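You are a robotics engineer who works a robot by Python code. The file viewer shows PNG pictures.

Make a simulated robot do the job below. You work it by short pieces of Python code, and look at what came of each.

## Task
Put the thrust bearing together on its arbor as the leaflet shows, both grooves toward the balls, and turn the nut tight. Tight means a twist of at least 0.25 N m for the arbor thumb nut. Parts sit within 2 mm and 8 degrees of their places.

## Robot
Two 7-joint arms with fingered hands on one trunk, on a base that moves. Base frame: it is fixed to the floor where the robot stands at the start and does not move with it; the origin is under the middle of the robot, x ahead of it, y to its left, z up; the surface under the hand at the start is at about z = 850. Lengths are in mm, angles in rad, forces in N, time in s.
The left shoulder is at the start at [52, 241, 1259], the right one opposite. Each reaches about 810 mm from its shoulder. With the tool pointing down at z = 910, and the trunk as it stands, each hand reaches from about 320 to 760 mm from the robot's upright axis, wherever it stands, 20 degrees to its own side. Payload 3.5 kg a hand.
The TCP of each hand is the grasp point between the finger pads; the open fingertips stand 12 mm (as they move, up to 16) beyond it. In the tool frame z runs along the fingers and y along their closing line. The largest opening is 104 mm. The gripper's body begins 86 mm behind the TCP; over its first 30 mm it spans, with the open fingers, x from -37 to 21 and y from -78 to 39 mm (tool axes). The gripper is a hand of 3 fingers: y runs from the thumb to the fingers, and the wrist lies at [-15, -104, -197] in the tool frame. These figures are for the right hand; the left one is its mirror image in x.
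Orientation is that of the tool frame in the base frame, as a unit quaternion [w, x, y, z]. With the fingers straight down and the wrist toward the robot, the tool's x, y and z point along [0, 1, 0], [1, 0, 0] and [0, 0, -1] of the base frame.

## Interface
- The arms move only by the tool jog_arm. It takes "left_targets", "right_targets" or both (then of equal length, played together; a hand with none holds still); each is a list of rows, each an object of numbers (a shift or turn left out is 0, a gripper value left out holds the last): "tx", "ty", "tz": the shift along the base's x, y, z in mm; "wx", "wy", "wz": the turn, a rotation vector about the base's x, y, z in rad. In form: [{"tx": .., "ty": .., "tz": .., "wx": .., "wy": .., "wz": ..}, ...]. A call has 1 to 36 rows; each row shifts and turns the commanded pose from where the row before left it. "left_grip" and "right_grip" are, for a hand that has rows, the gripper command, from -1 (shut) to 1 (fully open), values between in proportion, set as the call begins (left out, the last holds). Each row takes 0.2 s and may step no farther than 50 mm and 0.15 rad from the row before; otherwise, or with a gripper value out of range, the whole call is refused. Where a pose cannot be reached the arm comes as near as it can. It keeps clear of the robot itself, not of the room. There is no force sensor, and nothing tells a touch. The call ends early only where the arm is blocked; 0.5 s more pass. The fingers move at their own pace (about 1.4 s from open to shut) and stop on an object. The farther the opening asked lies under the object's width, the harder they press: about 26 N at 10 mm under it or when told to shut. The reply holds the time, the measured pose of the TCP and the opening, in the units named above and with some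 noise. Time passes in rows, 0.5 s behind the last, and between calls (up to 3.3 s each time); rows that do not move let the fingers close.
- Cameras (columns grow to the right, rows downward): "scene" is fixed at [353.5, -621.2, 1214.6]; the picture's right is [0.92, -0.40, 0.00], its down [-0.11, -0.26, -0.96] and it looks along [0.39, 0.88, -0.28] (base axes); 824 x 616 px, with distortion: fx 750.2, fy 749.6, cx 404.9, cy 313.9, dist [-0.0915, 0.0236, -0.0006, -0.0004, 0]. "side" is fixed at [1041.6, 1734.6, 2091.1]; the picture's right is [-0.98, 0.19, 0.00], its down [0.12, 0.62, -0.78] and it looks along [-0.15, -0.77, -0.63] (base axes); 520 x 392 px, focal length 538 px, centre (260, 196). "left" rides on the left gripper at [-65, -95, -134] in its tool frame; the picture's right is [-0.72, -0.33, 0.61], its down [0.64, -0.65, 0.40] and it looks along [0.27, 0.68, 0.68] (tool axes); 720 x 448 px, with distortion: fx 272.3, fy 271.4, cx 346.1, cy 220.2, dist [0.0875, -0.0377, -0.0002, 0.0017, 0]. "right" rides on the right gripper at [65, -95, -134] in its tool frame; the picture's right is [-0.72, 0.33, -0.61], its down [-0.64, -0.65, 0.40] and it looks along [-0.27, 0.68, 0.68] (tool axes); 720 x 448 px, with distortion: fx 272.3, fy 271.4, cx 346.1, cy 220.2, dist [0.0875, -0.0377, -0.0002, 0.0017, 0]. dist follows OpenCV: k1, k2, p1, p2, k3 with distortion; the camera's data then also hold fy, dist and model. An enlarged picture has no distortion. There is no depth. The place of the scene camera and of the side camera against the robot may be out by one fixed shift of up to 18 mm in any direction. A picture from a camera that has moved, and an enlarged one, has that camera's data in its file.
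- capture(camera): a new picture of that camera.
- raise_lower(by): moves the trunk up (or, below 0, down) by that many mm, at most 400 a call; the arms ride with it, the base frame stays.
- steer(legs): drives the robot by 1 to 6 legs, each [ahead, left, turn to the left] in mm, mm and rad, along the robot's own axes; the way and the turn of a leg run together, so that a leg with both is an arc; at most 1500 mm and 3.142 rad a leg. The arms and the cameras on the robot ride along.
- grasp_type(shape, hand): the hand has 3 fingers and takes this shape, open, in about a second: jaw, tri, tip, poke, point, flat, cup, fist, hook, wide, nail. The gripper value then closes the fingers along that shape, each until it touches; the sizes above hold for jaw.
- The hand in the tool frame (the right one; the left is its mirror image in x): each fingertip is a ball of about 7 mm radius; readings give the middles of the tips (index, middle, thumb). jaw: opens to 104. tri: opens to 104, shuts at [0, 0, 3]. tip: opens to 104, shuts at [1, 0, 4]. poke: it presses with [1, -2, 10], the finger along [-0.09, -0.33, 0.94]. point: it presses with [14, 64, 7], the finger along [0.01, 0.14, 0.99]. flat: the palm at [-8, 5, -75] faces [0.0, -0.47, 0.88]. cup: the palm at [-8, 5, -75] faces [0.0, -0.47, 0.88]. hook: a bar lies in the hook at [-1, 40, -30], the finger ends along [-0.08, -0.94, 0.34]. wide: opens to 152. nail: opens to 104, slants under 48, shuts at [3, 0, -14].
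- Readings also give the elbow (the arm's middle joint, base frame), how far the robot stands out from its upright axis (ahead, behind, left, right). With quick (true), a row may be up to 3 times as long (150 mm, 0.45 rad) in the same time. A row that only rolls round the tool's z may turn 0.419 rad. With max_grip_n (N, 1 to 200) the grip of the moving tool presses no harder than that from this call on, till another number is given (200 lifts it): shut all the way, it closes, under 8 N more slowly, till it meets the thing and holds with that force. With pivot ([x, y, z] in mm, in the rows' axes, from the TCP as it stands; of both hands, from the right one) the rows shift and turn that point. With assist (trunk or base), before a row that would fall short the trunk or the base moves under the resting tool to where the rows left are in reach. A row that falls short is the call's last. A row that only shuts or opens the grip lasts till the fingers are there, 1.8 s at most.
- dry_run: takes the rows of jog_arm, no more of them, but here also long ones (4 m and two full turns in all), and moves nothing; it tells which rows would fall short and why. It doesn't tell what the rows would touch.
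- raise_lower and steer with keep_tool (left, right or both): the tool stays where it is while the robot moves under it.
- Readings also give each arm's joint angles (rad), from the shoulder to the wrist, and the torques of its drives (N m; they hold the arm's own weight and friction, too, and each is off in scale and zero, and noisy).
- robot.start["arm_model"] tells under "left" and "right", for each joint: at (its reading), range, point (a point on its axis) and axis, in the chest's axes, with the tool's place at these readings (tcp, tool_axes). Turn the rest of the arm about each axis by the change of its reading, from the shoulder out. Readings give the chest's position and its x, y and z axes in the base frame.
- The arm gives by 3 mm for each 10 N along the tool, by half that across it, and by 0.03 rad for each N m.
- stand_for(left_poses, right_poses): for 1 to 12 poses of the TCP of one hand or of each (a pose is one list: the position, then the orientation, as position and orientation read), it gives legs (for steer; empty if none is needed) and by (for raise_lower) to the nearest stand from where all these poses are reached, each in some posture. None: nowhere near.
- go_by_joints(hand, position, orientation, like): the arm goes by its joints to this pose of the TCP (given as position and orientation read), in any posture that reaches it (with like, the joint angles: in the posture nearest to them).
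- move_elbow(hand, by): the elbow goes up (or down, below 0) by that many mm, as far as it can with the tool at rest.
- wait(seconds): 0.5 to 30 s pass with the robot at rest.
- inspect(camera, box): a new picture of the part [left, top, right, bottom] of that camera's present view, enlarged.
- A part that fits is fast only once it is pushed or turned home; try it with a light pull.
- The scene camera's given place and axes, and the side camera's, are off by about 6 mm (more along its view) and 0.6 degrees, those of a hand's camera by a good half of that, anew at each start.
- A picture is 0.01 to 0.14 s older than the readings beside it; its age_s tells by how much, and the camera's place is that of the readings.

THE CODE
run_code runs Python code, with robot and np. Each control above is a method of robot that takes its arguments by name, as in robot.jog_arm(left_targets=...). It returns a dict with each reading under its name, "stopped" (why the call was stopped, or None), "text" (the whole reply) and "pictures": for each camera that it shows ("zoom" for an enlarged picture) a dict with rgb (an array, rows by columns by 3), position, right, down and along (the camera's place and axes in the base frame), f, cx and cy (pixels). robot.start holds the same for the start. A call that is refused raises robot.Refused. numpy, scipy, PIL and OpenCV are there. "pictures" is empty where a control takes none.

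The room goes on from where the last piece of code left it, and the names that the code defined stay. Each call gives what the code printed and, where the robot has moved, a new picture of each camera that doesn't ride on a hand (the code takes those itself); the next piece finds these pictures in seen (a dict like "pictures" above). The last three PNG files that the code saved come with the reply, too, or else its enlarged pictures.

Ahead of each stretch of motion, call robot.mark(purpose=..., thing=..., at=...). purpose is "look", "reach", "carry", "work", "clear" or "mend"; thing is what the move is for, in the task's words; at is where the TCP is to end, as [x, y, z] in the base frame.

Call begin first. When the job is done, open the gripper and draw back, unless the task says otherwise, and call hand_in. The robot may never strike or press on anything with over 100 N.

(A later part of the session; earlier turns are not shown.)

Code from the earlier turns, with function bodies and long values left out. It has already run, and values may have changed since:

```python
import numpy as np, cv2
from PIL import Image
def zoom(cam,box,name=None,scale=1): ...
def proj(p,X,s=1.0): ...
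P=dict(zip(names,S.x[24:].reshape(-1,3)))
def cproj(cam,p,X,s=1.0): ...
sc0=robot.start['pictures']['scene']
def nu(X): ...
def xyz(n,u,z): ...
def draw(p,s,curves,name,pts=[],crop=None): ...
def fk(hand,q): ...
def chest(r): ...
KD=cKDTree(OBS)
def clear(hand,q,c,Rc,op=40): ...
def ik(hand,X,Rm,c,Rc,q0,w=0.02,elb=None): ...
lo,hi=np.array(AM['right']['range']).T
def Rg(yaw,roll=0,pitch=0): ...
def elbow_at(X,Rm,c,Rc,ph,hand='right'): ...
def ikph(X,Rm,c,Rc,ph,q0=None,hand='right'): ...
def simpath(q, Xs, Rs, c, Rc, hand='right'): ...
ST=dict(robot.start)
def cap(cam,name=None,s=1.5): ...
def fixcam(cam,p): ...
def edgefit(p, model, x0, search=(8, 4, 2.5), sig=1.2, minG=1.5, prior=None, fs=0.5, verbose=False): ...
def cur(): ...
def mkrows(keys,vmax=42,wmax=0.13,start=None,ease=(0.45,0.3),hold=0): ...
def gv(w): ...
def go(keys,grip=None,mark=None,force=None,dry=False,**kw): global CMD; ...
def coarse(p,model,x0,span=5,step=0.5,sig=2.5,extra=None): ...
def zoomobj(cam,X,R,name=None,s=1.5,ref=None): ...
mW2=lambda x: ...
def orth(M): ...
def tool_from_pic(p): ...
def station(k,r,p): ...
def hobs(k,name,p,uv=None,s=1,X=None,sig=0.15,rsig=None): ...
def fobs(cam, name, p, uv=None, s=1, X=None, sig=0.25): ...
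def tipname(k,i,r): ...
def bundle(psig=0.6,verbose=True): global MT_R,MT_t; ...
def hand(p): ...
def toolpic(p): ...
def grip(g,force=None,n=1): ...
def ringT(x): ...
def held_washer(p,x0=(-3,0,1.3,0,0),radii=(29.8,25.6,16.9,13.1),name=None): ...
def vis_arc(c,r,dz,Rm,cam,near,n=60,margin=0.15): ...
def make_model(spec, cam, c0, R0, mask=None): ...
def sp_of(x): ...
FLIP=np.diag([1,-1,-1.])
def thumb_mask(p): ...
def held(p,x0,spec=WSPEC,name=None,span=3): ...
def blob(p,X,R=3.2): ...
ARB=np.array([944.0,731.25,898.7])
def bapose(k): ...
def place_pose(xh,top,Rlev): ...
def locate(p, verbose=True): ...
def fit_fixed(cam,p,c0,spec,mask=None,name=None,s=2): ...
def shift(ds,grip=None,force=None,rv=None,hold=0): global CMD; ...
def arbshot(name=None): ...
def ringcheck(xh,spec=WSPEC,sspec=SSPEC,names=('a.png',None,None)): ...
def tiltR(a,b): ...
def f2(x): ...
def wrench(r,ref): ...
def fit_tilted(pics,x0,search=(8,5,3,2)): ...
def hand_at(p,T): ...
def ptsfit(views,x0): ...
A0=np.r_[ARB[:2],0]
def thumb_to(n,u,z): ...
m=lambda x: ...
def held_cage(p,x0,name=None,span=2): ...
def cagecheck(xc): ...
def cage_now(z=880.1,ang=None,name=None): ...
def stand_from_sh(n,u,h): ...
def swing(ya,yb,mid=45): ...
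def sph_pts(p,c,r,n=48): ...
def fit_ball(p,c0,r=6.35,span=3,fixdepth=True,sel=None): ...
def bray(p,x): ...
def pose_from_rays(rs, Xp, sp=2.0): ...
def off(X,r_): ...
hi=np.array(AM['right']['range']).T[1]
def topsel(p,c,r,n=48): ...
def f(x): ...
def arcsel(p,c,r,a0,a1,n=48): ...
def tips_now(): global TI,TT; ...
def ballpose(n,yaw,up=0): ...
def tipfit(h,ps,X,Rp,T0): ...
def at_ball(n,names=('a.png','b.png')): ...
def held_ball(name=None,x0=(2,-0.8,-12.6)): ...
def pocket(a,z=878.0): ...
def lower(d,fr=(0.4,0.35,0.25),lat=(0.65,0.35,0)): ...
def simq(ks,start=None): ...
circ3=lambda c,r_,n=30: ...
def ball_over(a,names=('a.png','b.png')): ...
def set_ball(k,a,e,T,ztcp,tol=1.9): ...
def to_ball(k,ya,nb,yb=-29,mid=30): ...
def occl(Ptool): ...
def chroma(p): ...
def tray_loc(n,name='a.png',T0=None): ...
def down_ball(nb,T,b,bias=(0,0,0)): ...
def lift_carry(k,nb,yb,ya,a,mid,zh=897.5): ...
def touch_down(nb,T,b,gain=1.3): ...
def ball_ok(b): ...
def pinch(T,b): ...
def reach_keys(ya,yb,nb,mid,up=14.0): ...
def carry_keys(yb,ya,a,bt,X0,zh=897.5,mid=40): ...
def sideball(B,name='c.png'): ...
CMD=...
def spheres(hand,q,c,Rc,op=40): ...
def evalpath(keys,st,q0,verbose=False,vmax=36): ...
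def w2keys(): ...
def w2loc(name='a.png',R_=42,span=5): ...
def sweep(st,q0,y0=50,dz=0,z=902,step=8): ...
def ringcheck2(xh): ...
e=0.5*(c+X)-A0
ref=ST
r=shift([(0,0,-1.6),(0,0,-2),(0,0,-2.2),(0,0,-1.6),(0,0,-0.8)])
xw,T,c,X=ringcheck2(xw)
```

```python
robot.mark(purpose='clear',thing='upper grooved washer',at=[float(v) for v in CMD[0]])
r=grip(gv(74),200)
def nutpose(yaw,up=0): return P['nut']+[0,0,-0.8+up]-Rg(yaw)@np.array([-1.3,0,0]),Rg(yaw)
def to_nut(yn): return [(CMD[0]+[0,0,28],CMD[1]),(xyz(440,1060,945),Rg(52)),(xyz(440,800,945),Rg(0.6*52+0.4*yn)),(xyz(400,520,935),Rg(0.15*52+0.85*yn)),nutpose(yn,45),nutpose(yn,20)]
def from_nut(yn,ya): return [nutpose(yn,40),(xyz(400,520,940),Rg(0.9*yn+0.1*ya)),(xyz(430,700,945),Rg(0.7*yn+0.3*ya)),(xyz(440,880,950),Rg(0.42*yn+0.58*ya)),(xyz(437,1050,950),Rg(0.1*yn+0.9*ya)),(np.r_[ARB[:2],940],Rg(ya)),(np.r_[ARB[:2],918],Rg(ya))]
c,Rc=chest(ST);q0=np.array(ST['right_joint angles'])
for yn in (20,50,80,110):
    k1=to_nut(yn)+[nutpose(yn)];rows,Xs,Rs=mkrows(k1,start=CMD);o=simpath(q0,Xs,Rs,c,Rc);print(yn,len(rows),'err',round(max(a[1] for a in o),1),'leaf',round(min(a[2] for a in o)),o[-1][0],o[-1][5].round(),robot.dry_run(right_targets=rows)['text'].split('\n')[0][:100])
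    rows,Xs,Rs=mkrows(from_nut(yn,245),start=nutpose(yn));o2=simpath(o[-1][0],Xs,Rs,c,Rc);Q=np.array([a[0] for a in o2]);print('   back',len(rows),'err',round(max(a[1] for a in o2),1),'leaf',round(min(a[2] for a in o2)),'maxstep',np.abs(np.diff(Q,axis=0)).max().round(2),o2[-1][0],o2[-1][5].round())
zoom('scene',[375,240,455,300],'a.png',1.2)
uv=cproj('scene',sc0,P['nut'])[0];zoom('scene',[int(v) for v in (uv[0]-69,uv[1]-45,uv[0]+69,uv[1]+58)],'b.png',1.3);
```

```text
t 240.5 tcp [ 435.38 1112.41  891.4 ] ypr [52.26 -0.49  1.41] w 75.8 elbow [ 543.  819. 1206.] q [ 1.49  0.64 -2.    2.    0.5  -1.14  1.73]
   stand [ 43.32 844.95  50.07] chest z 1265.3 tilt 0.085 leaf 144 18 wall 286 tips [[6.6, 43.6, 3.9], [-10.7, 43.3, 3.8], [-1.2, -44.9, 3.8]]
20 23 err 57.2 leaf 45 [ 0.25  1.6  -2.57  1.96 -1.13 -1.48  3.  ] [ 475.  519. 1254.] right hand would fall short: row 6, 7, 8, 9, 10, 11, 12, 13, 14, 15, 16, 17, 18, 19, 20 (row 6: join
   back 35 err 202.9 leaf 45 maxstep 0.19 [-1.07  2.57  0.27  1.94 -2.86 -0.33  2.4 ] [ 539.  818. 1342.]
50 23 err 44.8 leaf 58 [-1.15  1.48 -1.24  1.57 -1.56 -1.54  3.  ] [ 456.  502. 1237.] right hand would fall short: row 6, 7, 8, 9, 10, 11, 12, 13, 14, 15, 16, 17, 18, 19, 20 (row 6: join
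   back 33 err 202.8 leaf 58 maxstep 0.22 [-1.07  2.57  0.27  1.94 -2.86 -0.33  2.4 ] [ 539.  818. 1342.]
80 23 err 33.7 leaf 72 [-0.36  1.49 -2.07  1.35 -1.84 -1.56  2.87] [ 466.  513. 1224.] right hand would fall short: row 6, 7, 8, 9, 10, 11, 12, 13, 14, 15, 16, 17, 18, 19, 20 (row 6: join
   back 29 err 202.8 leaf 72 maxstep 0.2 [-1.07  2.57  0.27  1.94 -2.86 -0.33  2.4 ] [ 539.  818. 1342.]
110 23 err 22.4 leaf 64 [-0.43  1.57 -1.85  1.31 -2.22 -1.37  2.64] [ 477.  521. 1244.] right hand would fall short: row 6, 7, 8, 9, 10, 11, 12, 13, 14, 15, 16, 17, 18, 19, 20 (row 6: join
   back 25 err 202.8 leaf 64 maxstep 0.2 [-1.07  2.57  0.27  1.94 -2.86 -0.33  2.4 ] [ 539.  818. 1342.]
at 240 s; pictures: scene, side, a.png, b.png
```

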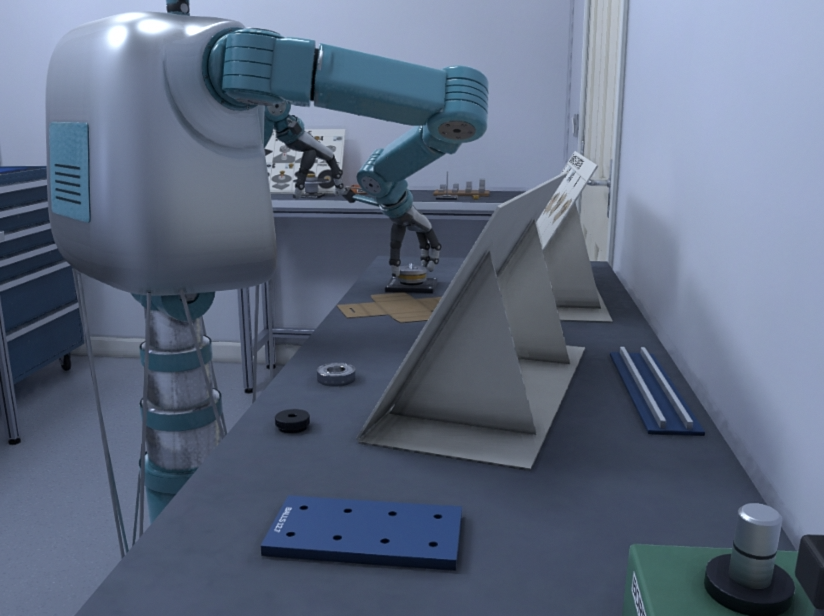

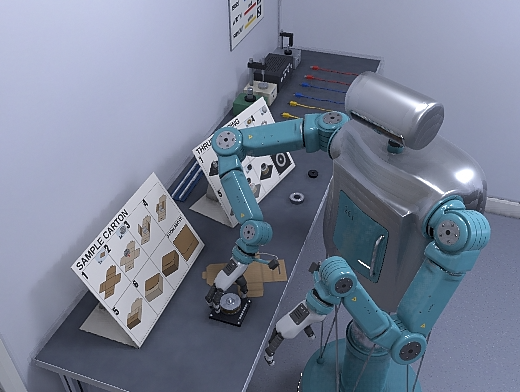

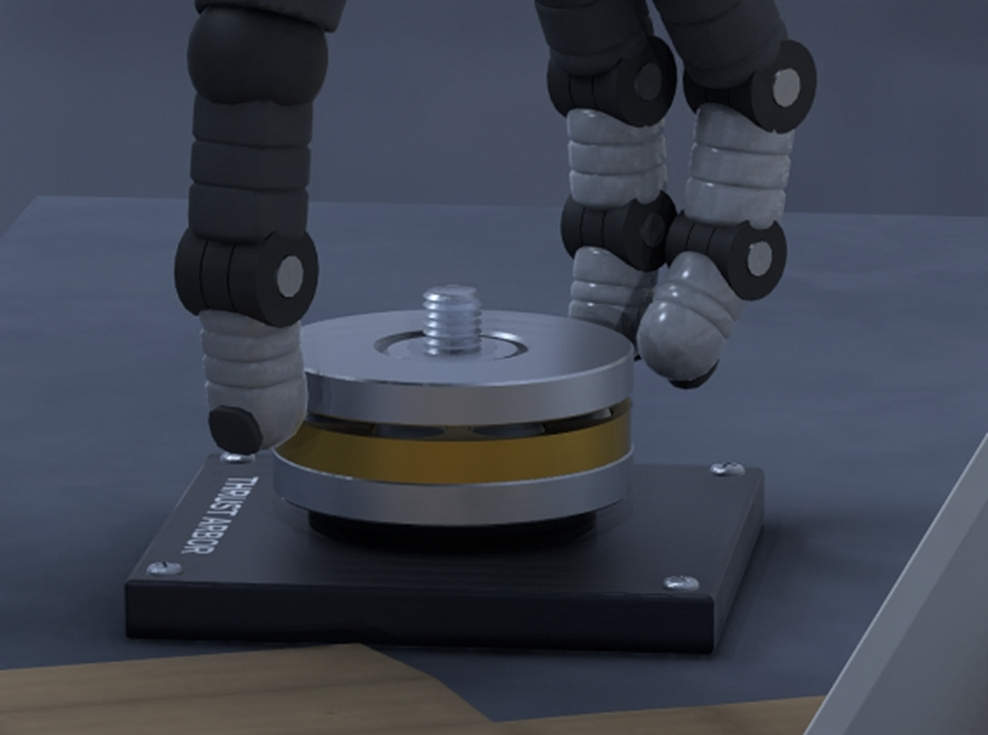

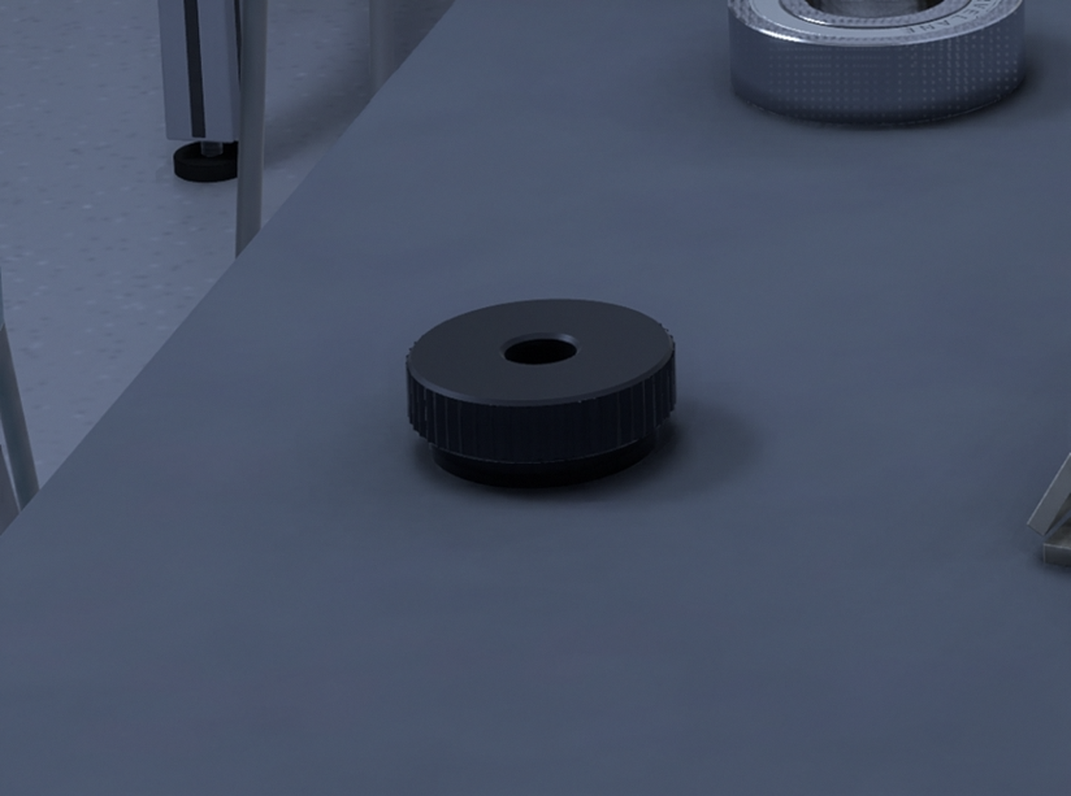

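```python
c,Rc=chest(ST);XA=np.r_[ARB[:2],905]
def bodyclear(q):
    S,r_=spheres('right',q,c,Rc,30);L=(S[12:]-c)@Rc
    return (np.linalg.norm(np.maximum(np.abs(L-[-10,0,-120])-[90,130,150],0),axis=1)-50-r_[12:]).min()
fam={}
for ph in (60,68,75,82):
    q,e,d=ikph(XA,Rg(50),c,Rc,ph,q0=np.array([1.03,0.7,-1.41,2.05,0.41,-1.41,1.37]));qs={50:q}
    for sg in (1,-1):
        qq=q
        for y in range(50+10*sg,281 if sg>0 else -1,10*sg):
            qq,e=ik('right',XA,Rg(y),c,Rc,qq,w=0.5);qs[y]=qq
    fam[ph]=qs;print(ph)
    for y in (10,30,70,110,150,190,220,250,270): a=clear('right',qs[y],c,Rc,30);print('  ',y,qs[y],round(a[0].min()),round(bodyclear(qs[y])),nu(c+Rc@fk('right',qs[y])[2][3]).round())
```

```text
60
   10 [ 0.75  0.34 -1.05  1.87  0.09 -1.98  1.62] 144 122 [ 442.  826. 1041.]
   30 [ 0.76  0.49 -1.09  1.98  0.18 -1.75  1.41] 122 129 [ 468.  795. 1053.]
   70 [ 0.82  0.73 -1.14  2.02  0.5  -1.21  0.84] 97 161 [ 509.  744. 1093.]
   110 [ 0.97  0.81 -1.21  1.83  1.17 -0.89 -0.14] 97 190 [ 529.  743. 1127.]
   150 [ 1.05  0.65 -1.18  1.48  1.68 -1.2  -1.12] 113 211 [ 522.  794. 1127.]
   190 [ 1.18  0.4  -1.25  1.11  1.76 -1.63 -1.8 ] 142 185 [ 499.  870. 1140.]
   220 [ 1.26  0.23 -1.37  0.91  1.69 -1.85 -2.27] 135 166 [ 472.  917. 1154.]
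   250 [ 1.31  0.14 -1.5   0.9   1.57 -1.96 -2.68] 158 156 [ 453.  941. 1164.]
   270 [ 1.34  0.12 -1.6   1.01  1.48 -1.98 -2.92] 182 155 [ 451.  945. 1169.]
68
   10 [ 0.86  0.4  -1.19  1.87  0.22 -1.96  1.75] 139 134 [ 464.  832. 1064.]
   30 [ 0.88  0.53 -1.24  1.98  0.27 -1.72  1.53] 119 137 [ 489.  801. 1079.]
   70 [ 0.96  0.77 -1.31  2.02  0.52 -1.15  0.95] 98 165 [ 524.  751. 1118.]
   110 [ 1.11  0.83 -1.4   1.83  1.21 -0.79 -0.08] 101 190 [ 540.  748. 1152.]
   150 [ 1.14  0.67 -1.32  1.48  1.77 -1.12 -1.14] 115 218 [ 531.  796. 1145.]
   190 [ 1.24  0.42 -1.37  1.11  1.85 -1.57 -1.82] 142 190 [ 504.  871. 1153.]
   220 [ 1.31  0.24 -1.47  0.91  1.78 -1.81 -2.28] 135 169 [ 475.  919. 1164.]
   250 [ 1.35  0.14 -1.59  0.9   1.65 -1.92 -2.69] 158 158 [ 455.  944. 1173.]
   270 [ 1.38  0.12 -1.68  1.01  1.55 -1.94 -2.91] 182 157 [ 453.  948. 1179.]
75
   10 [ 0.97  0.43 -1.31  1.87  0.34 -1.93  1.87] 140 142 [ 481.  838. 1087.]
   30 [ 1.    0.56 -1.38  1.98  0.35 -1.69  1.64] 120 142 [ 504.  809. 1103.]
   70 [ 1.09  0.79 -1.46  2.02  0.53 -1.1   1.05] 102 166 [ 535.  758. 1141.]
   110 [ 1.25  0.84 -1.59  1.83  1.24 -0.69 -0.03] 108 190 [ 548.  755. 1176.]
   150 [ 1.23  0.68 -1.45  1.48  1.85 -1.05 -1.15] 120 223 [ 537.  799. 1162.]
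   190 [ 1.29  0.43 -1.48  1.11  1.93 -1.52 -1.83] 142 193 [ 508.  873. 1164.]
   220 [ 1.35  0.24 -1.56  0.91  1.86 -1.77 -2.29] 135 171 [ 477.  921. 1173.]
   250 [ 1.39  0.13 -1.68  0.9   1.72 -1.88 -2.69] 158 159 [ 456.  946. 1181.]
   270 [ 1.42  0.12 -1.75  1.01  1.62 -1.9  -2.91] 182 158 [ 453.  951. 1187.]
82
   10 [ 1.08  0.45 -1.45  1.87  0.45 -1.89  1.98] 144 149 [ 494.  847. 1112.]
   30 [ 1.12  0.57 -1.52  1.98  0.43 -1.65  1.74] 125 147 [ 516.  819. 1128.]
   70 [ 1.22  0.79 -1.63  2.02  0.54 -1.05  1.14] 109 166 [ 543.  767. 1165.]
   110 [ 1.41  0.83 -1.8   1.83  1.28 -0.58  0.03] 119 190 [ 554.  766. 1203.]
   150 [ 1.32  0.69 -1.59  1.48  1.94 -0.98 -1.18] 125 226 [ 541.  803. 1179.]
   190 [ 1.35  0.43 -1.58  1.11  2.02 -1.47 -1.85] 142 195 [ 511.  876. 1176.]
   220 [ 1.39  0.24 -1.66  0.91  1.94 -1.73 -2.3 ] 135 173 [ 479.  923. 1182.]
   250 [ 1.43  0.13 -1.76  0.9   1.8  -1.85 -2.7 ] 158 160 [ 457.  948. 1189.]
   270 [ 1.46  0.11 -1.83  1.    1.69 -1.86 -2.92] 182 158 [ 453.  954. 1196.]
at 240 s; pictures: none, as the robot has not moved
```

```python
def from_nut(yn,ya,nm_=440,y1=None): 
    f=lambda t:yn+(ya-yn)*t
    return [nutpose(yn,40),(xyz(0.5*(385+nm_),520,935),Rg(f(0.2))),(xyz(nm_,700,940),Rg(f(0.47))),(xyz(nm_+5,880,945),Rg(f(0.72))),(xyz(440,1050,948),Rg(f(0.95))),(np.r_[ARB[:2],940],Rg(ya)),(np.r_[ARB[:2],918],Rg(ya))]
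qtop=fam[68][250];QN={}
for yn in (40,70,100,130):
  for nm_ in (430,460):
    rows,Xs,Rs=mkrows(from_nut(yn,250,nm_),start=nutpose(yn));o=simpath(qtop,Xs[::-1],Rs[::-1],c,Rc);Q=np.array([a[0] for a in o]);QN[yn,nm_]=Q[-1]
    print(yn,nm_,len(rows),'err',round(max(a[1] for a in o),1),'leaf',round(min(a[2] for a in o)),'body',round(min(bodyclear(q) for q in Q)),'step',np.abs(np.diff(Q,axis=0)).max().round(2),'margin',np.minimum(Q-lo,hi-Q).min(0).round(2),'q nut',Q[-1],o[-1][5].round())
```

```text
40 430 34 err 47.0 leaf 23 body 129 step 0.29 margin [1.51 0.   0.07 0.25 0.   0.03 0.34] q nut [ 1.46  2.57 -2.5   1.49  2.86 -0.72 -1.95] [ 239.  430. 1289.]
40 460 34 err 47.0 leaf 23 body 161 step 0.29 margin [1.51 0.   0.07 0.37 0.   0.03 0.34] q nut [ 1.46  2.57 -2.5   1.49  2.86 -0.72 -1.95] [ 239.  430. 1289.]
70 430 30 err 6.1 leaf 65 body 128 step 0.29 margin [1.47 0.   0.05 0.27 0.   0.03 0.34] q nut [ 1.49  2.56 -2.52  1.39  2.85 -0.99 -2.42] [ 239.  429. 1280.]
70 460 30 err 6.0 leaf 64 body 161 step 0.29 margin [1.47 0.   0.05 0.39 0.   0.03 0.34] q nut [ 1.49  2.56 -2.52  1.39  2.85 -0.99 -2.42] [ 239.  429. 1280.]
100 430 25 err 0.0 leaf 70 body 130 step 0.3 margin [1.39 0.03 0.15 0.27 0.36 0.03 0.34] q nut [ 1.58  2.5  -2.42  1.31  2.47 -1.24 -2.56] [ 260.  428. 1259.]
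100 460 25 err 0.0 leaf 60 body 161 step 0.3 margin [1.39 0.03 0.14 0.39 0.36 0.03 0.34] q nut [ 1.58  2.5  -2.42  1.31  2.48 -1.24 -2.57] [ 260.  428. 1260.]
130 430 22 err 0.0 leaf 51 body 132 step 0.29 margin [1.44 0.15 0.14 0.25 0.56 0.03 0.18] q nut [ 1.53  2.37 -2.42  1.36  2.29 -1.3  -2.82] [ 299.  431. 1268.]
130 460 22 err 0.0 leaf 51 body 161 step 0.29 margin [1.44 0.15 0.14 0.37 0.56 0.03 0.18] q nut [ 1.53  2.37 -2.42  1.36  2.29 -1.3  -2.82] [ 299.  431. 1268.]
at 240 s; pictures: none, as the robot has not moved
```

```python
q0=np.array(ST['right_joint angles']);qn=0.5*(QN[100,460]+QN[130,460])
qa,_=ik('right',CMD[0]+[0,0,45],CMD[1],c,Rc,q0,w=0.5);qh,e=ik('right',*nutpose(115,60),c,Rc,qn,w=0.5);print(qh,e)
for t in np.linspace(0,1,11):
    q=qa+(qh-qa)*t;a,b_,z=clear('right',q,c,Rc,40);p_,R_,_,_=fk('right',q);print(nu(c+Rc@p_).round(),round(a.min()),a.argmin(),round(z.min()),'tilt',round(np.degrees(np.arccos(-(Rc@R_)[2,2]))))
for ym in (130,150,170):
    k1=[(CMD[0]+[0,0,26],CMD[1]),(xyz(450,1085,945),Rg(80)),(xyz(465,980,948),Rg(0.5*ym+0.5*105)),(xyz(465,800,945),Rg(ym)),(xyz(425,540,935),Rg(0.5*ym+0.5*115)),nutpose(115,45),nutpose(115,20)]
    rows,Xs,Rs=mkrows(k1,start=CMD);o=simpath(q0,Xs,Rs,c,Rc);Q=np.array([a[0] for a in o])
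    print(ym,len(rows),'err',round(max(a[1] for a in o),1),'leaf',round(min(a[2] for a in o)),'step',np.abs(np.diff(Q,axis=0)).max().round(2),'margin',np.minimum(Q-lo,hi-Q).min(0).round(2),Q[-1],robot.dry_run(right_targets=rows)['text'].split('\n')[0][:200])
```

```text
[ 1.38  2.5  -2.26  1.45  2.42 -1.34 -2.66] 0.0005135849926873421
[ 433. 1114.  936.] 152 18 94 tilt 1
[ 508. 1020.  900.] 85 24 46 tilt 18
[554. 915. 879.] 30 24 10 tilt 35
[572. 809. 871.] 23 24 -13 tilt 48
[568. 712. 871.] -17 23 -22 tilt 55
[548. 628. 875.] -22 20 -18 tilt 57
[516. 559. 882.] -30 19 -4 tilt 53
[478. 505. 888.] -31 19 15 tilt 45
[441. 465. 896.] -11 19 37 tilt 33
[409. 434. 907.] 29 19 60 tilt 17
[384. 406. 925.] 89 26 83 tilt 0
130 29 err 0.0 leaf 70 step 0.48 margin [0.88 0.   0.   0.29 0.62 0.56 0.41] [ 1.61  2.54 -2.27  1.37  2.22 -1.4  -2.59] every row is in reach
150 31 err 0.0 leaf 70 step 0.52 margin [0.89 0.   0.   0.34 0.64 0.5  0.42] [ 1.62  2.54 -2.26  1.37  2.21 -1.41 -2.59] every row is in reach
170 30 err 0.0 leaf 64 step 0.59 margin [0.89 0.   0.   0.36 0.65 0.46 0.42] [ 1.63  2.55 -2.26  1.37  2.2  -1.41 -2.58] every row is in reach
at 240 s; pictures: scene, side
```

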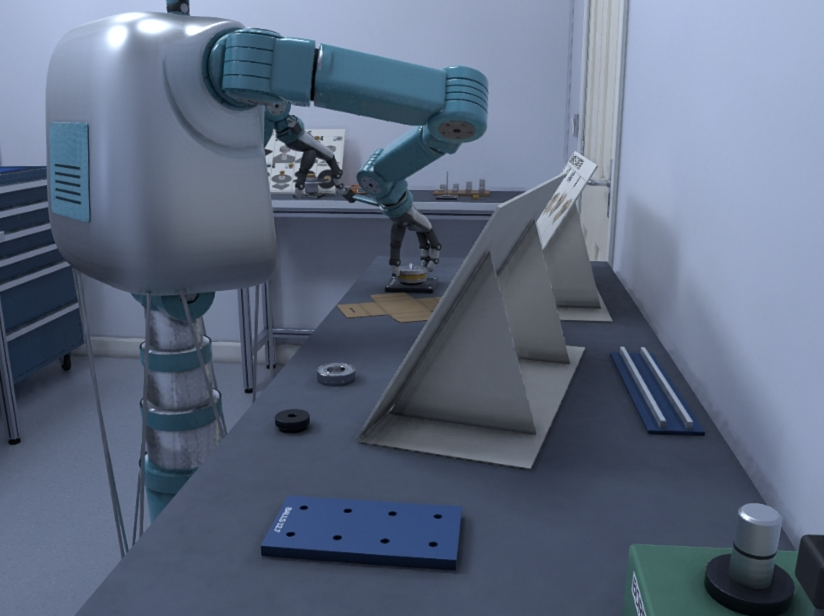

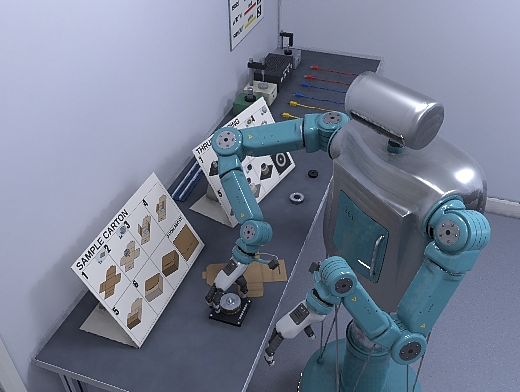

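```python
ym=130
k1=[(CMD[0]+[0,0,26],CMD[1]),(xyz(450,1085,945),Rg(80)),(xyz(462,980,948),Rg(117)),(xyz(460,800,945),Rg(ym)),(xyz(422,540,935),Rg(122)),nutpose(115,45),nutpose(115,20)]
rows,Xs,Rs=mkrows(k1,start=CMD);worst=[]
for X_,R_ in zip(Xs,Rs):
    W_=X_+R_@np.array([-15,-104.4,-197.2]);m=999
    for ph in range(0,150,10):
        E,d=elbow_at(X_,R_,c,Rc,ph);pts_=np.array([E+(W_-E)*t for t in np.linspace(0,1,6)]);m=min(m,(KD.query(pts_)[0]-[58,45,45,45,45,53]).min())
    worst.append(round(m))
print(worst);simq(k1,CMD);tx=robot.dry_run(right_targets=rows)['text'].split('\n')[0];print(tx)
if min(worst)>15 and 'every row' in tx:
    robot.mark(purpose='reach',thing='thumb nut',at=[float(v) for v in nutpose(115)[0]])
    go(k1,start=CMD)
    r=cap('right');pz=zoomobj('right',P['nut'],34,'a.png',ref=r)
    zoom('side',[200,273,260,323],'b.png',1.8);zoom('scene',[375,240,455,300],'c.png',1.2)
```

```text
[104, 104, 103, 99, 95, 92, 90, 88, 88, 88, 89, 91, 96, 105, 119, 110, 101, 96, 92, 89, 86, 84, 82, 81, 81, 83, 88, 95, 89, 83]
29 err 0.0 leaf 70 qmin [ 1.47  0.63 -2.57  1.37  0.49 -1.44 -2.59] qmax [ 2.1   2.57 -1.98  2.25  2.25 -0.28  1.74] travel 14.4 end [ 1.61  2.54 -2.27  1.37  2.22 -1.4  -2.59]
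every row is in reach
t 246.7 tcp [384.26 403.75 886.  ] ypr [115.03  -0.2   -0.11] w 75.9 elbow [ 270.  429. 1272.] q [ 1.54  2.48 -2.33  1.35  2.34 -1.35 -2.65]
   stand [ 43.32 844.95  50.07] chest z 1265.2 tilt 0.085 leaf 69 26 wall 391 tips [[6.6, 43.6, 3.9], [-10.8, 44.3, 4.8], [-1.2, -44.9, 3.8]]
at 247 s; pictures: scene, side, a.png, b.png, c.png
```

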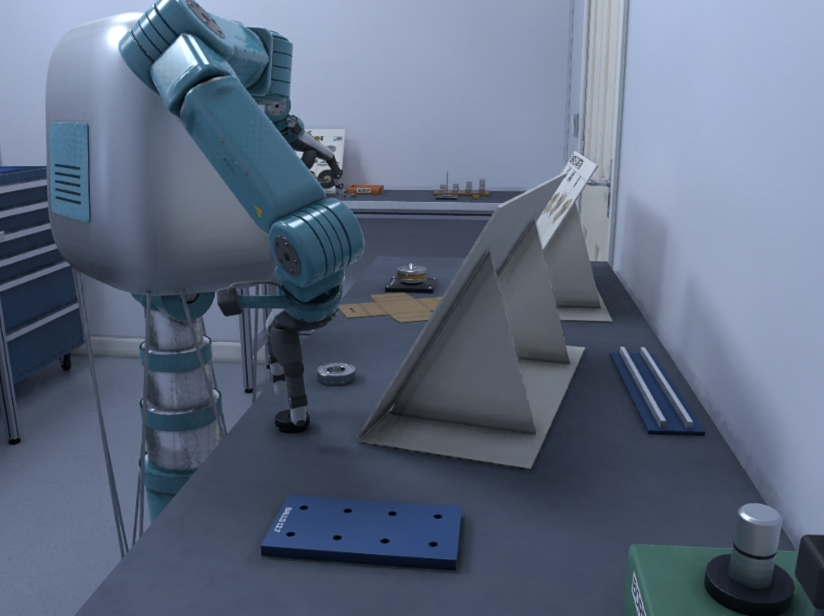

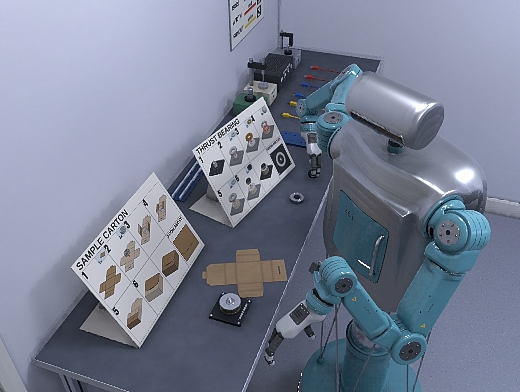

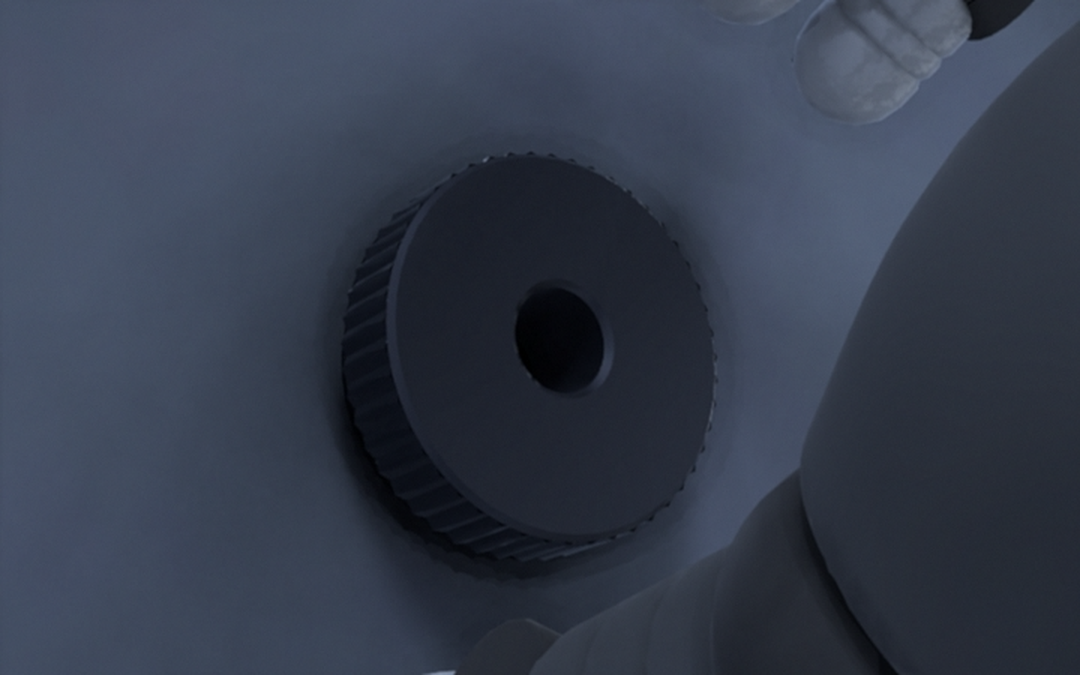

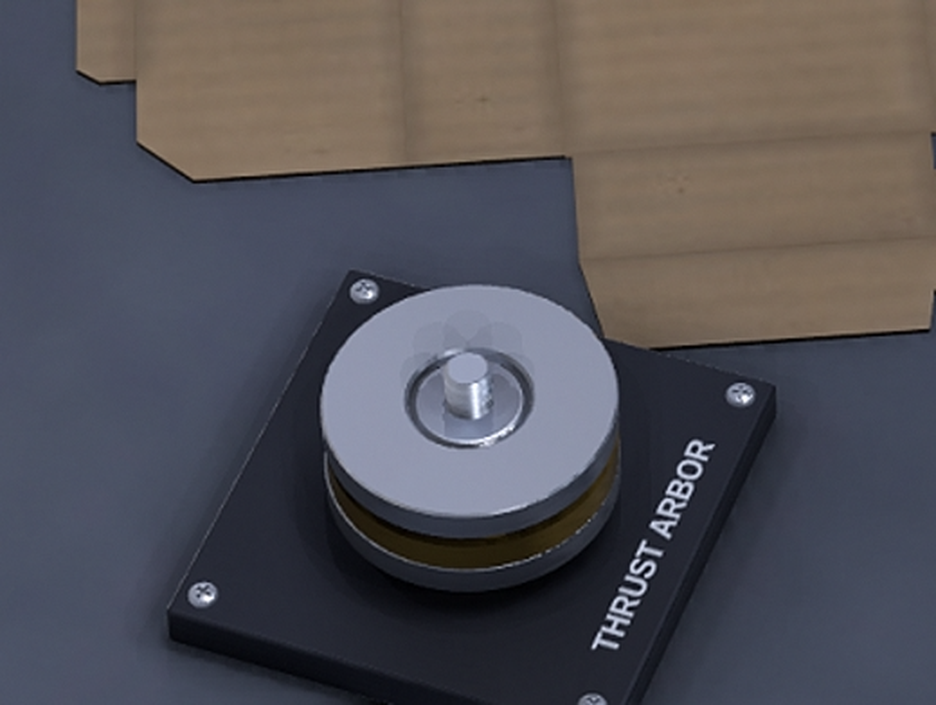

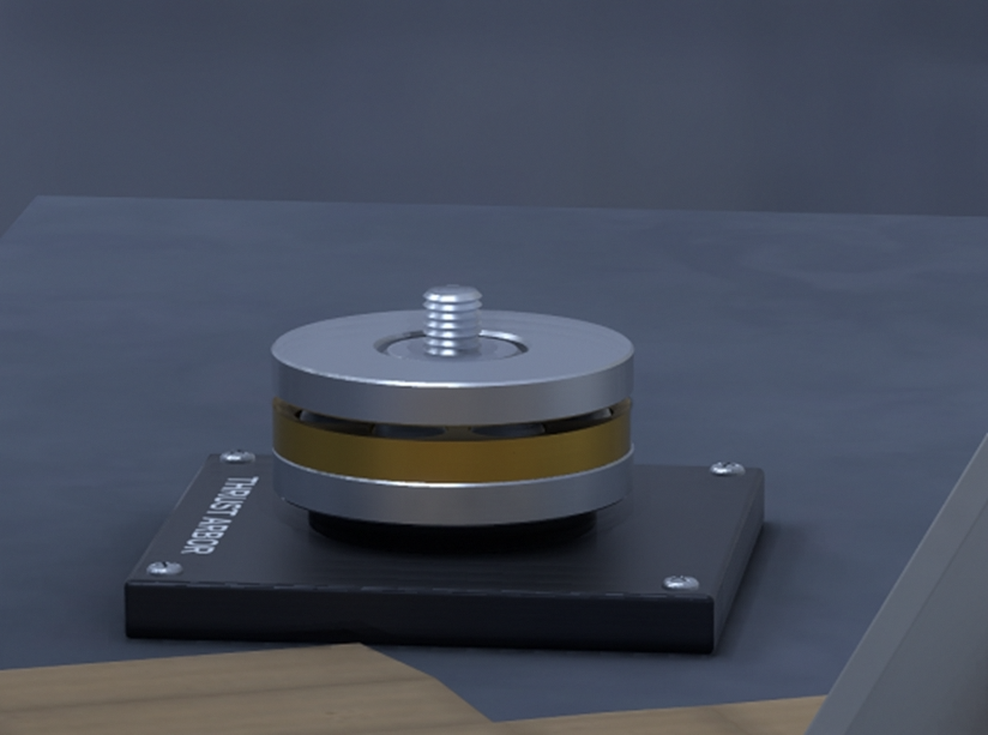

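```python
def bright(p,g=0.5):
    q=dict(p);q['rgb']=np.clip((p['rgb']/255.)**g*330,0,255).astype(np.uint8);return q
r=cap('right');pz=bright(zoomobj('right',P['nut'],30,None,ref=r));h=hand(pz);Xp,Rp=tool_from_pic(pz)
NSPEC=[(19.9,-0.8,(-1,0.45)),(19.1,0,(1,0.2)),(20.0,-10,(1,0.35)),(5.1,-0.8,(-1,0.1)),(5.9,0,(1,0.1))]
mm=make_model(NSPEC,h['position'],P['nut'],np.eye(3))
x0=coarse(h,lambda x:mm(x,np.eye(3)),P['nut'],span=5)
def mfree(x): return mm(x[:3],np.eye(3),[(x[3],-0.8,0),(x[4],0,0),(x[3],x[5],0),(x[6],-0.8,0),(x[7],0,0)])
x,qq,E=edgefit(h,mfree,np.r_[x0,19.9,19.1,-10,5.1,5.9],minG=0.7,search=(6,4,2.5),sig=1.6,prior=lambda y:[(y[2]-865.3)*3]);print(x,qq,nu(x[:3]))
draw(h,1.5,[proj(h,mfree(x)[0],1.5)],'a.png')
uv=cproj('scene',sc0,P['nut'])[0];sc=bright(zoom('scene',[int(v) for v in (uv[0]-69,uv[1]-55,uv[0]+69,uv[1]+48)]));ps=fixcam('scene',sc)
draw(ps,1.3,[proj(ps,circ3(P['nut']+[0,0,dz],r_,50),1.3) for r_,dz in ((x[3],-0.8),(x[3],x[5]),(17,-14.8))],'b.png')
```

```text
[538.67 151.64 865.3   19.49  20.12  -9.88   5.27   5.91] (0.41, 0.81) [385.32 405.83 865.3 ]
at 247 s; pictures: a.png, b.png
```

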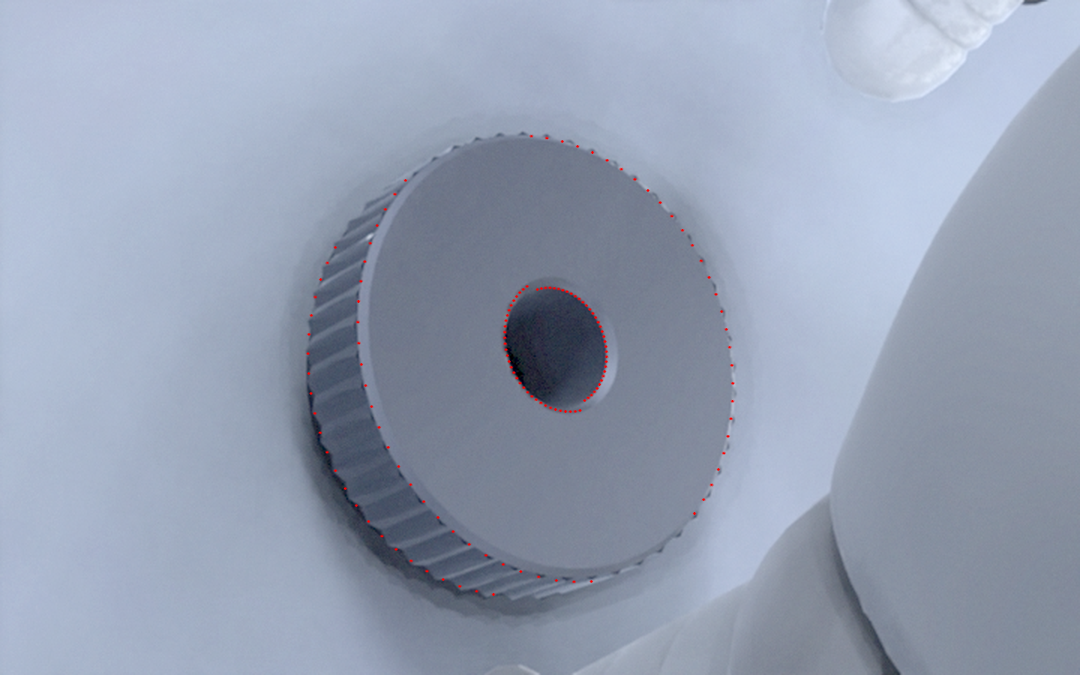

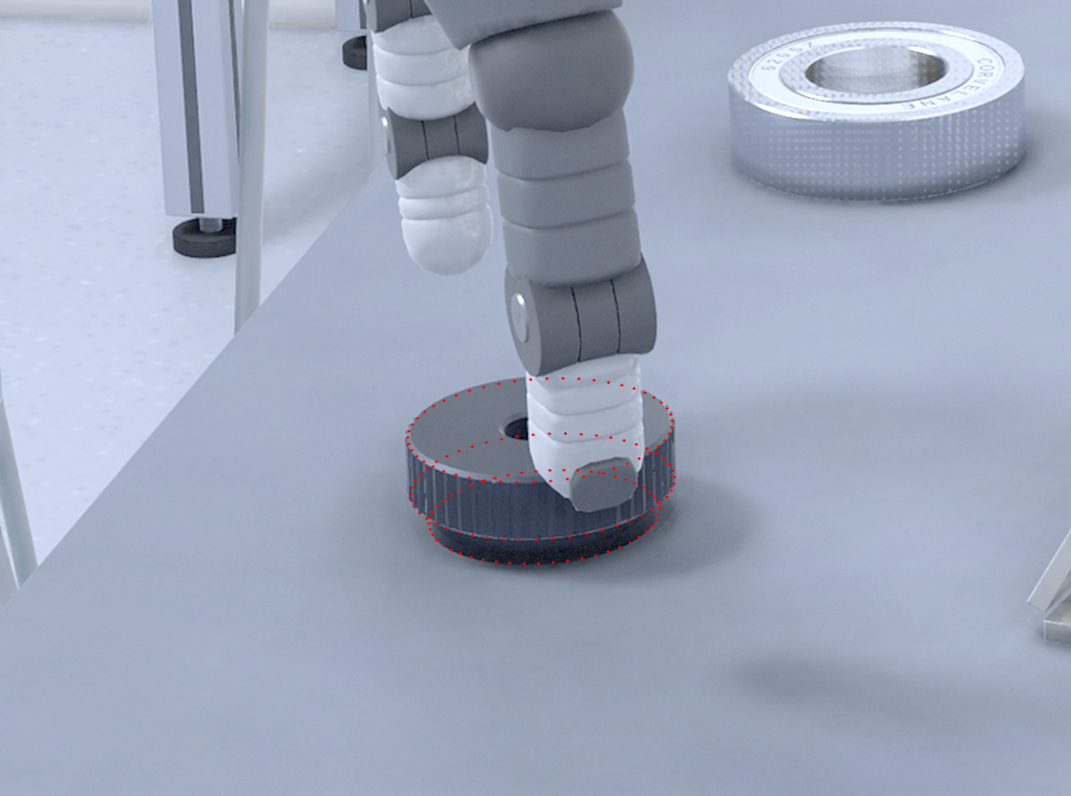

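```python
NSPEC=[(19.5,-0.8,(-1,0.45)),(19.6,-0.8,(1,0.2)),(19.5,-9.88,(1,0.35)),(5.27,-0.8,(-1,0.1)),(5.91,0,(1,0.1))]
NBOX=[275,235,419,325]
def nut_held(x0,name='a.png',span=2.5,thr=9,free=True):
    p=toolpic(bright(zoom('right',NBOX)));x0=np.array(x0,float)
    mask=lambda X:((X[:,:2]-x0[:2])@np.array([-0.55,-0.835])<thr)
    mm=make_model(NSPEC,p['position'],x0[:3],ringT(x0)@FLIP,mask);m=lambda x:mm(x[:3],ringT(x)@FLIP)
    xs=coarse(p,m,x0,span=span,step=0.4) if span else x0
    x,qq,E=edgefit(p,m,xs,minG=0.7,search=(5,3,2),sig=1.6,prior=(lambda y:(y[3:]-x0[3:])*(15 if free else 300)))
    if name: draw(p,1.5,[proj(p,m(x)[0],1.5)],name)
    print('nut in tool',x[:3],np.degrees(x[3:]),qq);return x,qq
b=Rp.T@(x[:3]-Xp);NT=np.array([-1.4,-1.0,-1.2]);d=Rp@(b-NT);print(b,d);ref=ST
r=shift([d*[.45,.45,.25],d*[.4,.4,.35],d*[.15,.15,.28],d*[0,0,.11]],grip=gv(56));print(wrench(r,ref)[1])
xn,qq=nut_held(np.r_[NT,0,0],free=False,thr=12)
uv=cproj('scene',sc0,P['nut'])[0];sc=bright(zoom('scene',[int(v) for v in (uv[0]-69,uv[1]-55,uv[0]+69,uv[1]+48)]),0.7);Image.fromarray(sc['rgb']).save('b.png')
```

```text
[-1.37  3.18 19.75] [  0.37   4.24 -20.93]
t 248.0 tcp [382.1  408.75 863.9 ] ypr [115.03  -0.15   0.05] w 53.5 elbow [ 269.  428. 1254.] q [ 1.6   2.47 -2.39  1.33  2.31 -1.32 -2.65]
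   stand [ 43.32 844.95  50.07] chest z 1265.2 tilt 0.085 leaf 60 26 wall 393 tips [[5.7, 34.0, 4.4], [-10.7, 34.6, 4.4], [-0.2, -35.8, 2.4]]
[ 0.03 -0.62 -0.34  0.22  0.06 -0.07 -0.02]
nut in tool [-0.35 -2.84 -2.33] [-0.26  0.03] (0.31, 0.9)
at 248 s; pictures: scene, side, a.png, b.png
```

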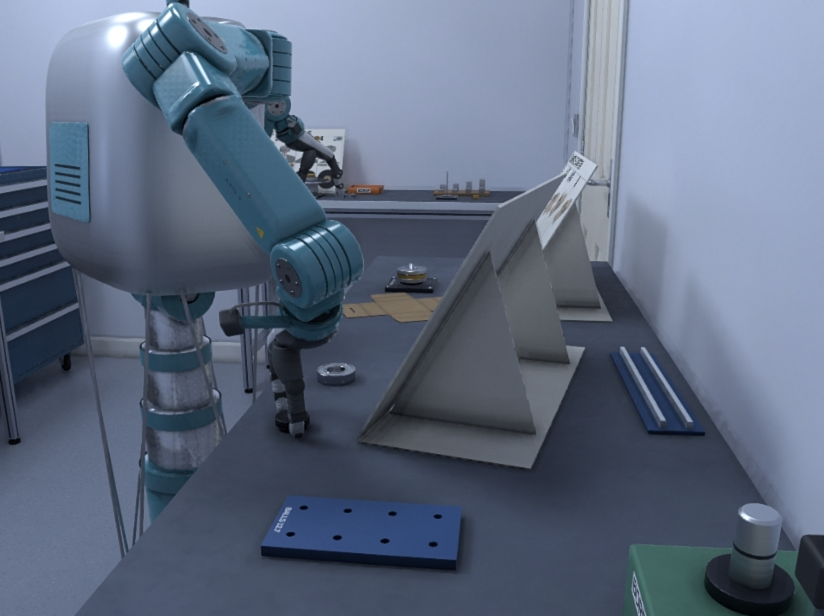

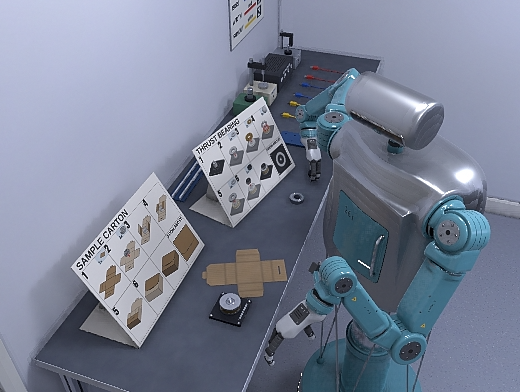

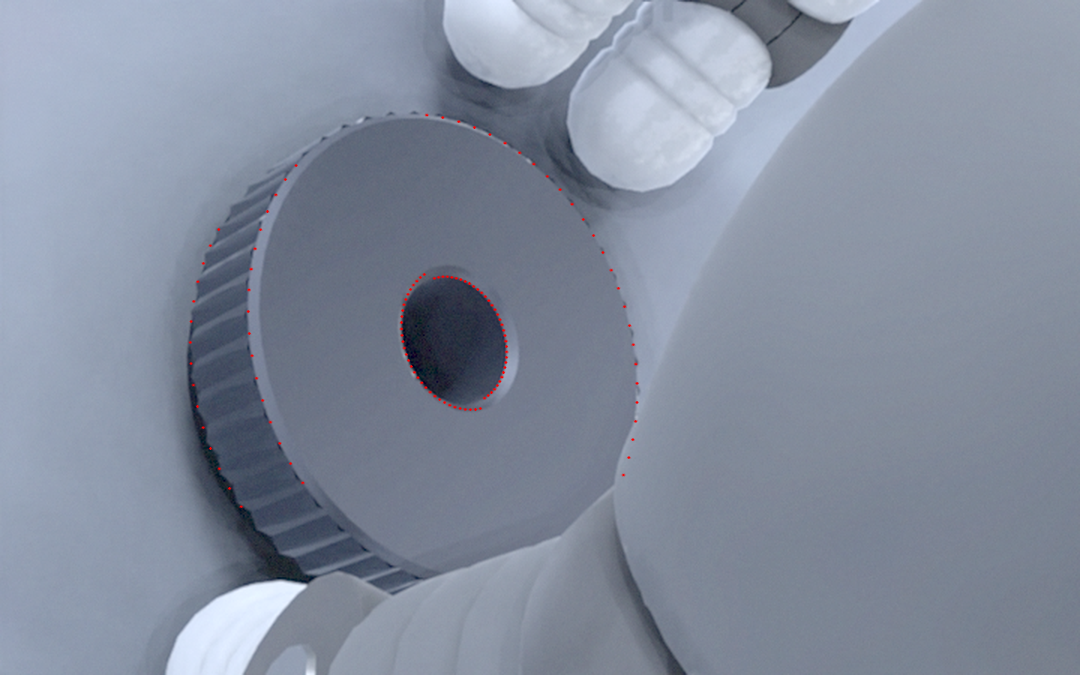

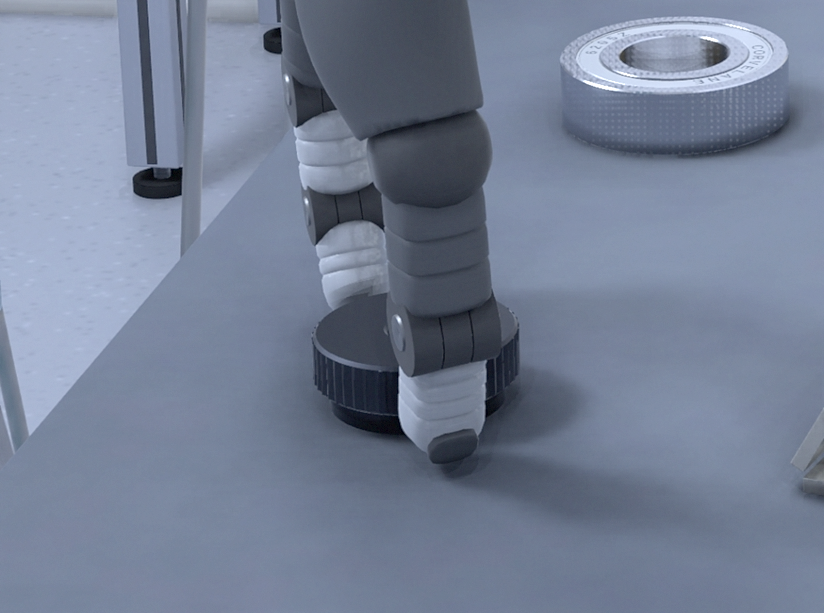

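```python
d=cur()[1]@((xn[:3]-NT)*0.5)
r=shift([d],grip=-1,force=7.9,hold=5)
xn,qq=nut_held(np.r_[-1.3,-1.8,-1.5,0,0],thr=6)
```

```text
t 249.7 tcp [382.55 407.39 864.2 ] ypr [115.03  -0.15   0.05] w 35.4 elbow [ 268.  426. 1254.] q [ 1.6   2.47 -2.39  1.32  2.31 -1.32 -2.65]
   stand [ 43.32 844.95  50.07] chest z 1265.2 tilt 0.085 leaf 60 26 wall 393 tips [[5.9, 22.6, 4.0], [-11.2, 22.3, 4.1], [-0.9, -28.7, 3.0]]
nut in tool [-0.8  -2.53 -2.29] [-0.45 -0.12] (0.36, 0.9)
at 250 s; pictures: scene, side, a.png
```

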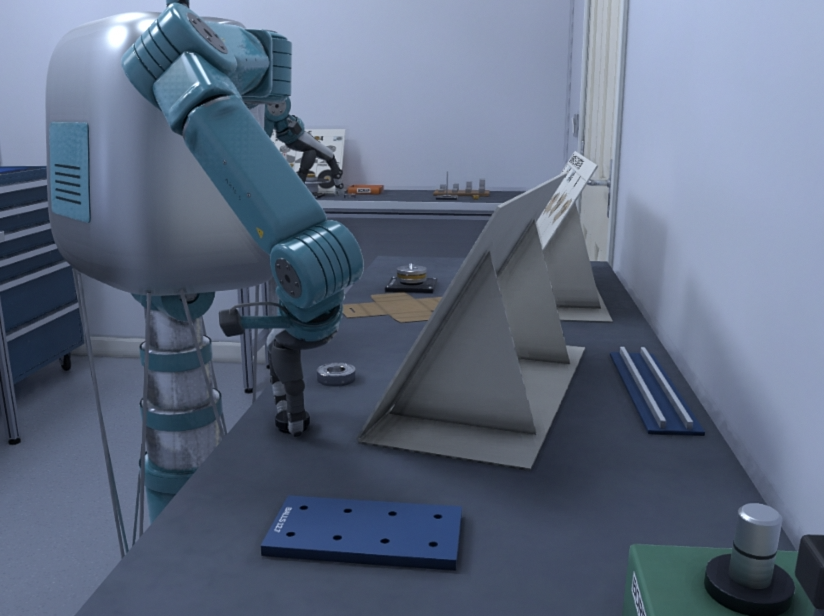

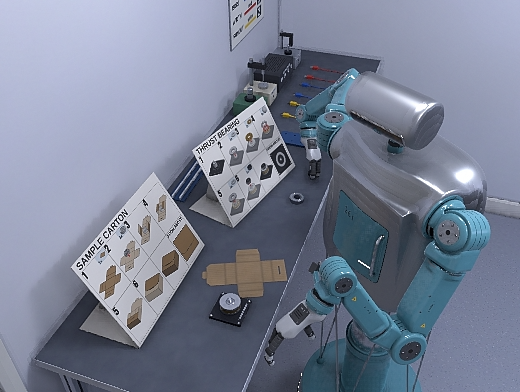

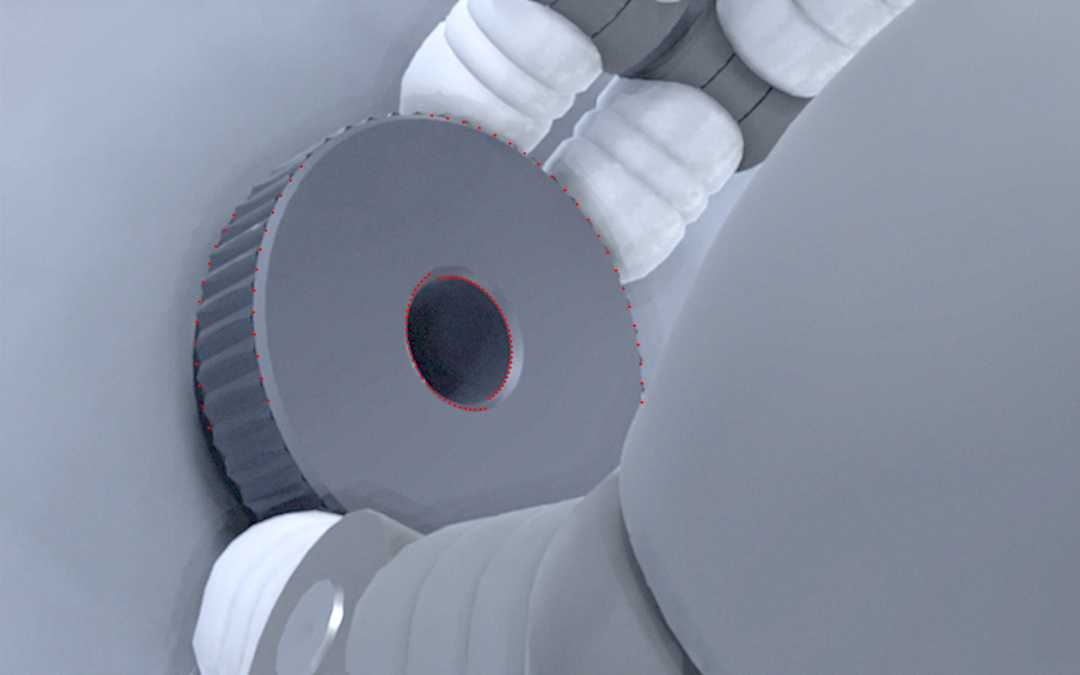

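```python
YA=252
tgt=place_pose(xn,np.r_[ARB[:2],918.5],Rg(YA));Xn,Rn=cur()
f=lambda t:115+(YA-115)*t
kn=[(Xn+[0,0,35],Rn),(xyz(418,520,935),Rg(f(0.18))),(xyz(452,700,940),Rg(f(0.45))),(xyz(458,880,942),Rg(f(0.70))),(xyz(443,1050,945),Rg(f(0.93))),(tgt[0]+[0,0,20],tgt[1]),tgt]
rows,Xs,Rs=mkrows(kn,vmax=40,ease=(0.35,0.25));simq(kn);print(len(rows),robot.dry_run(right_targets=rows)['text'].split('\n')[0])
ex=[{'tz':-6.0}]+[{'wz':-np.radians(34)}]*7
print(robot.dry_run(right_targets=rows+ex)['text'])
print(ST["right joints allow a turn about the tool's z of"])
```

```text
23 err 0.0 leaf 61 qmin [ 1.27  0.16 -2.39  0.98  1.78 -1.88 -2.68] qmax [ 1.6   2.5  -1.68  2.16  2.33 -1.25 -2.01] travel 8.4 end [ 1.44  0.16 -1.74  0.98  1.78 -1.86 -2.68]
23 every row is in reach
every row is in reach
right fingertips at the last pose, as now bent (base frame): [[965.0, 728.0, 906.0], [960.0, 712.0, 906.0], [916.0, 737.0, 907.0]]
[0.698, -0.873]
at 250 s; pictures: scene, side
```

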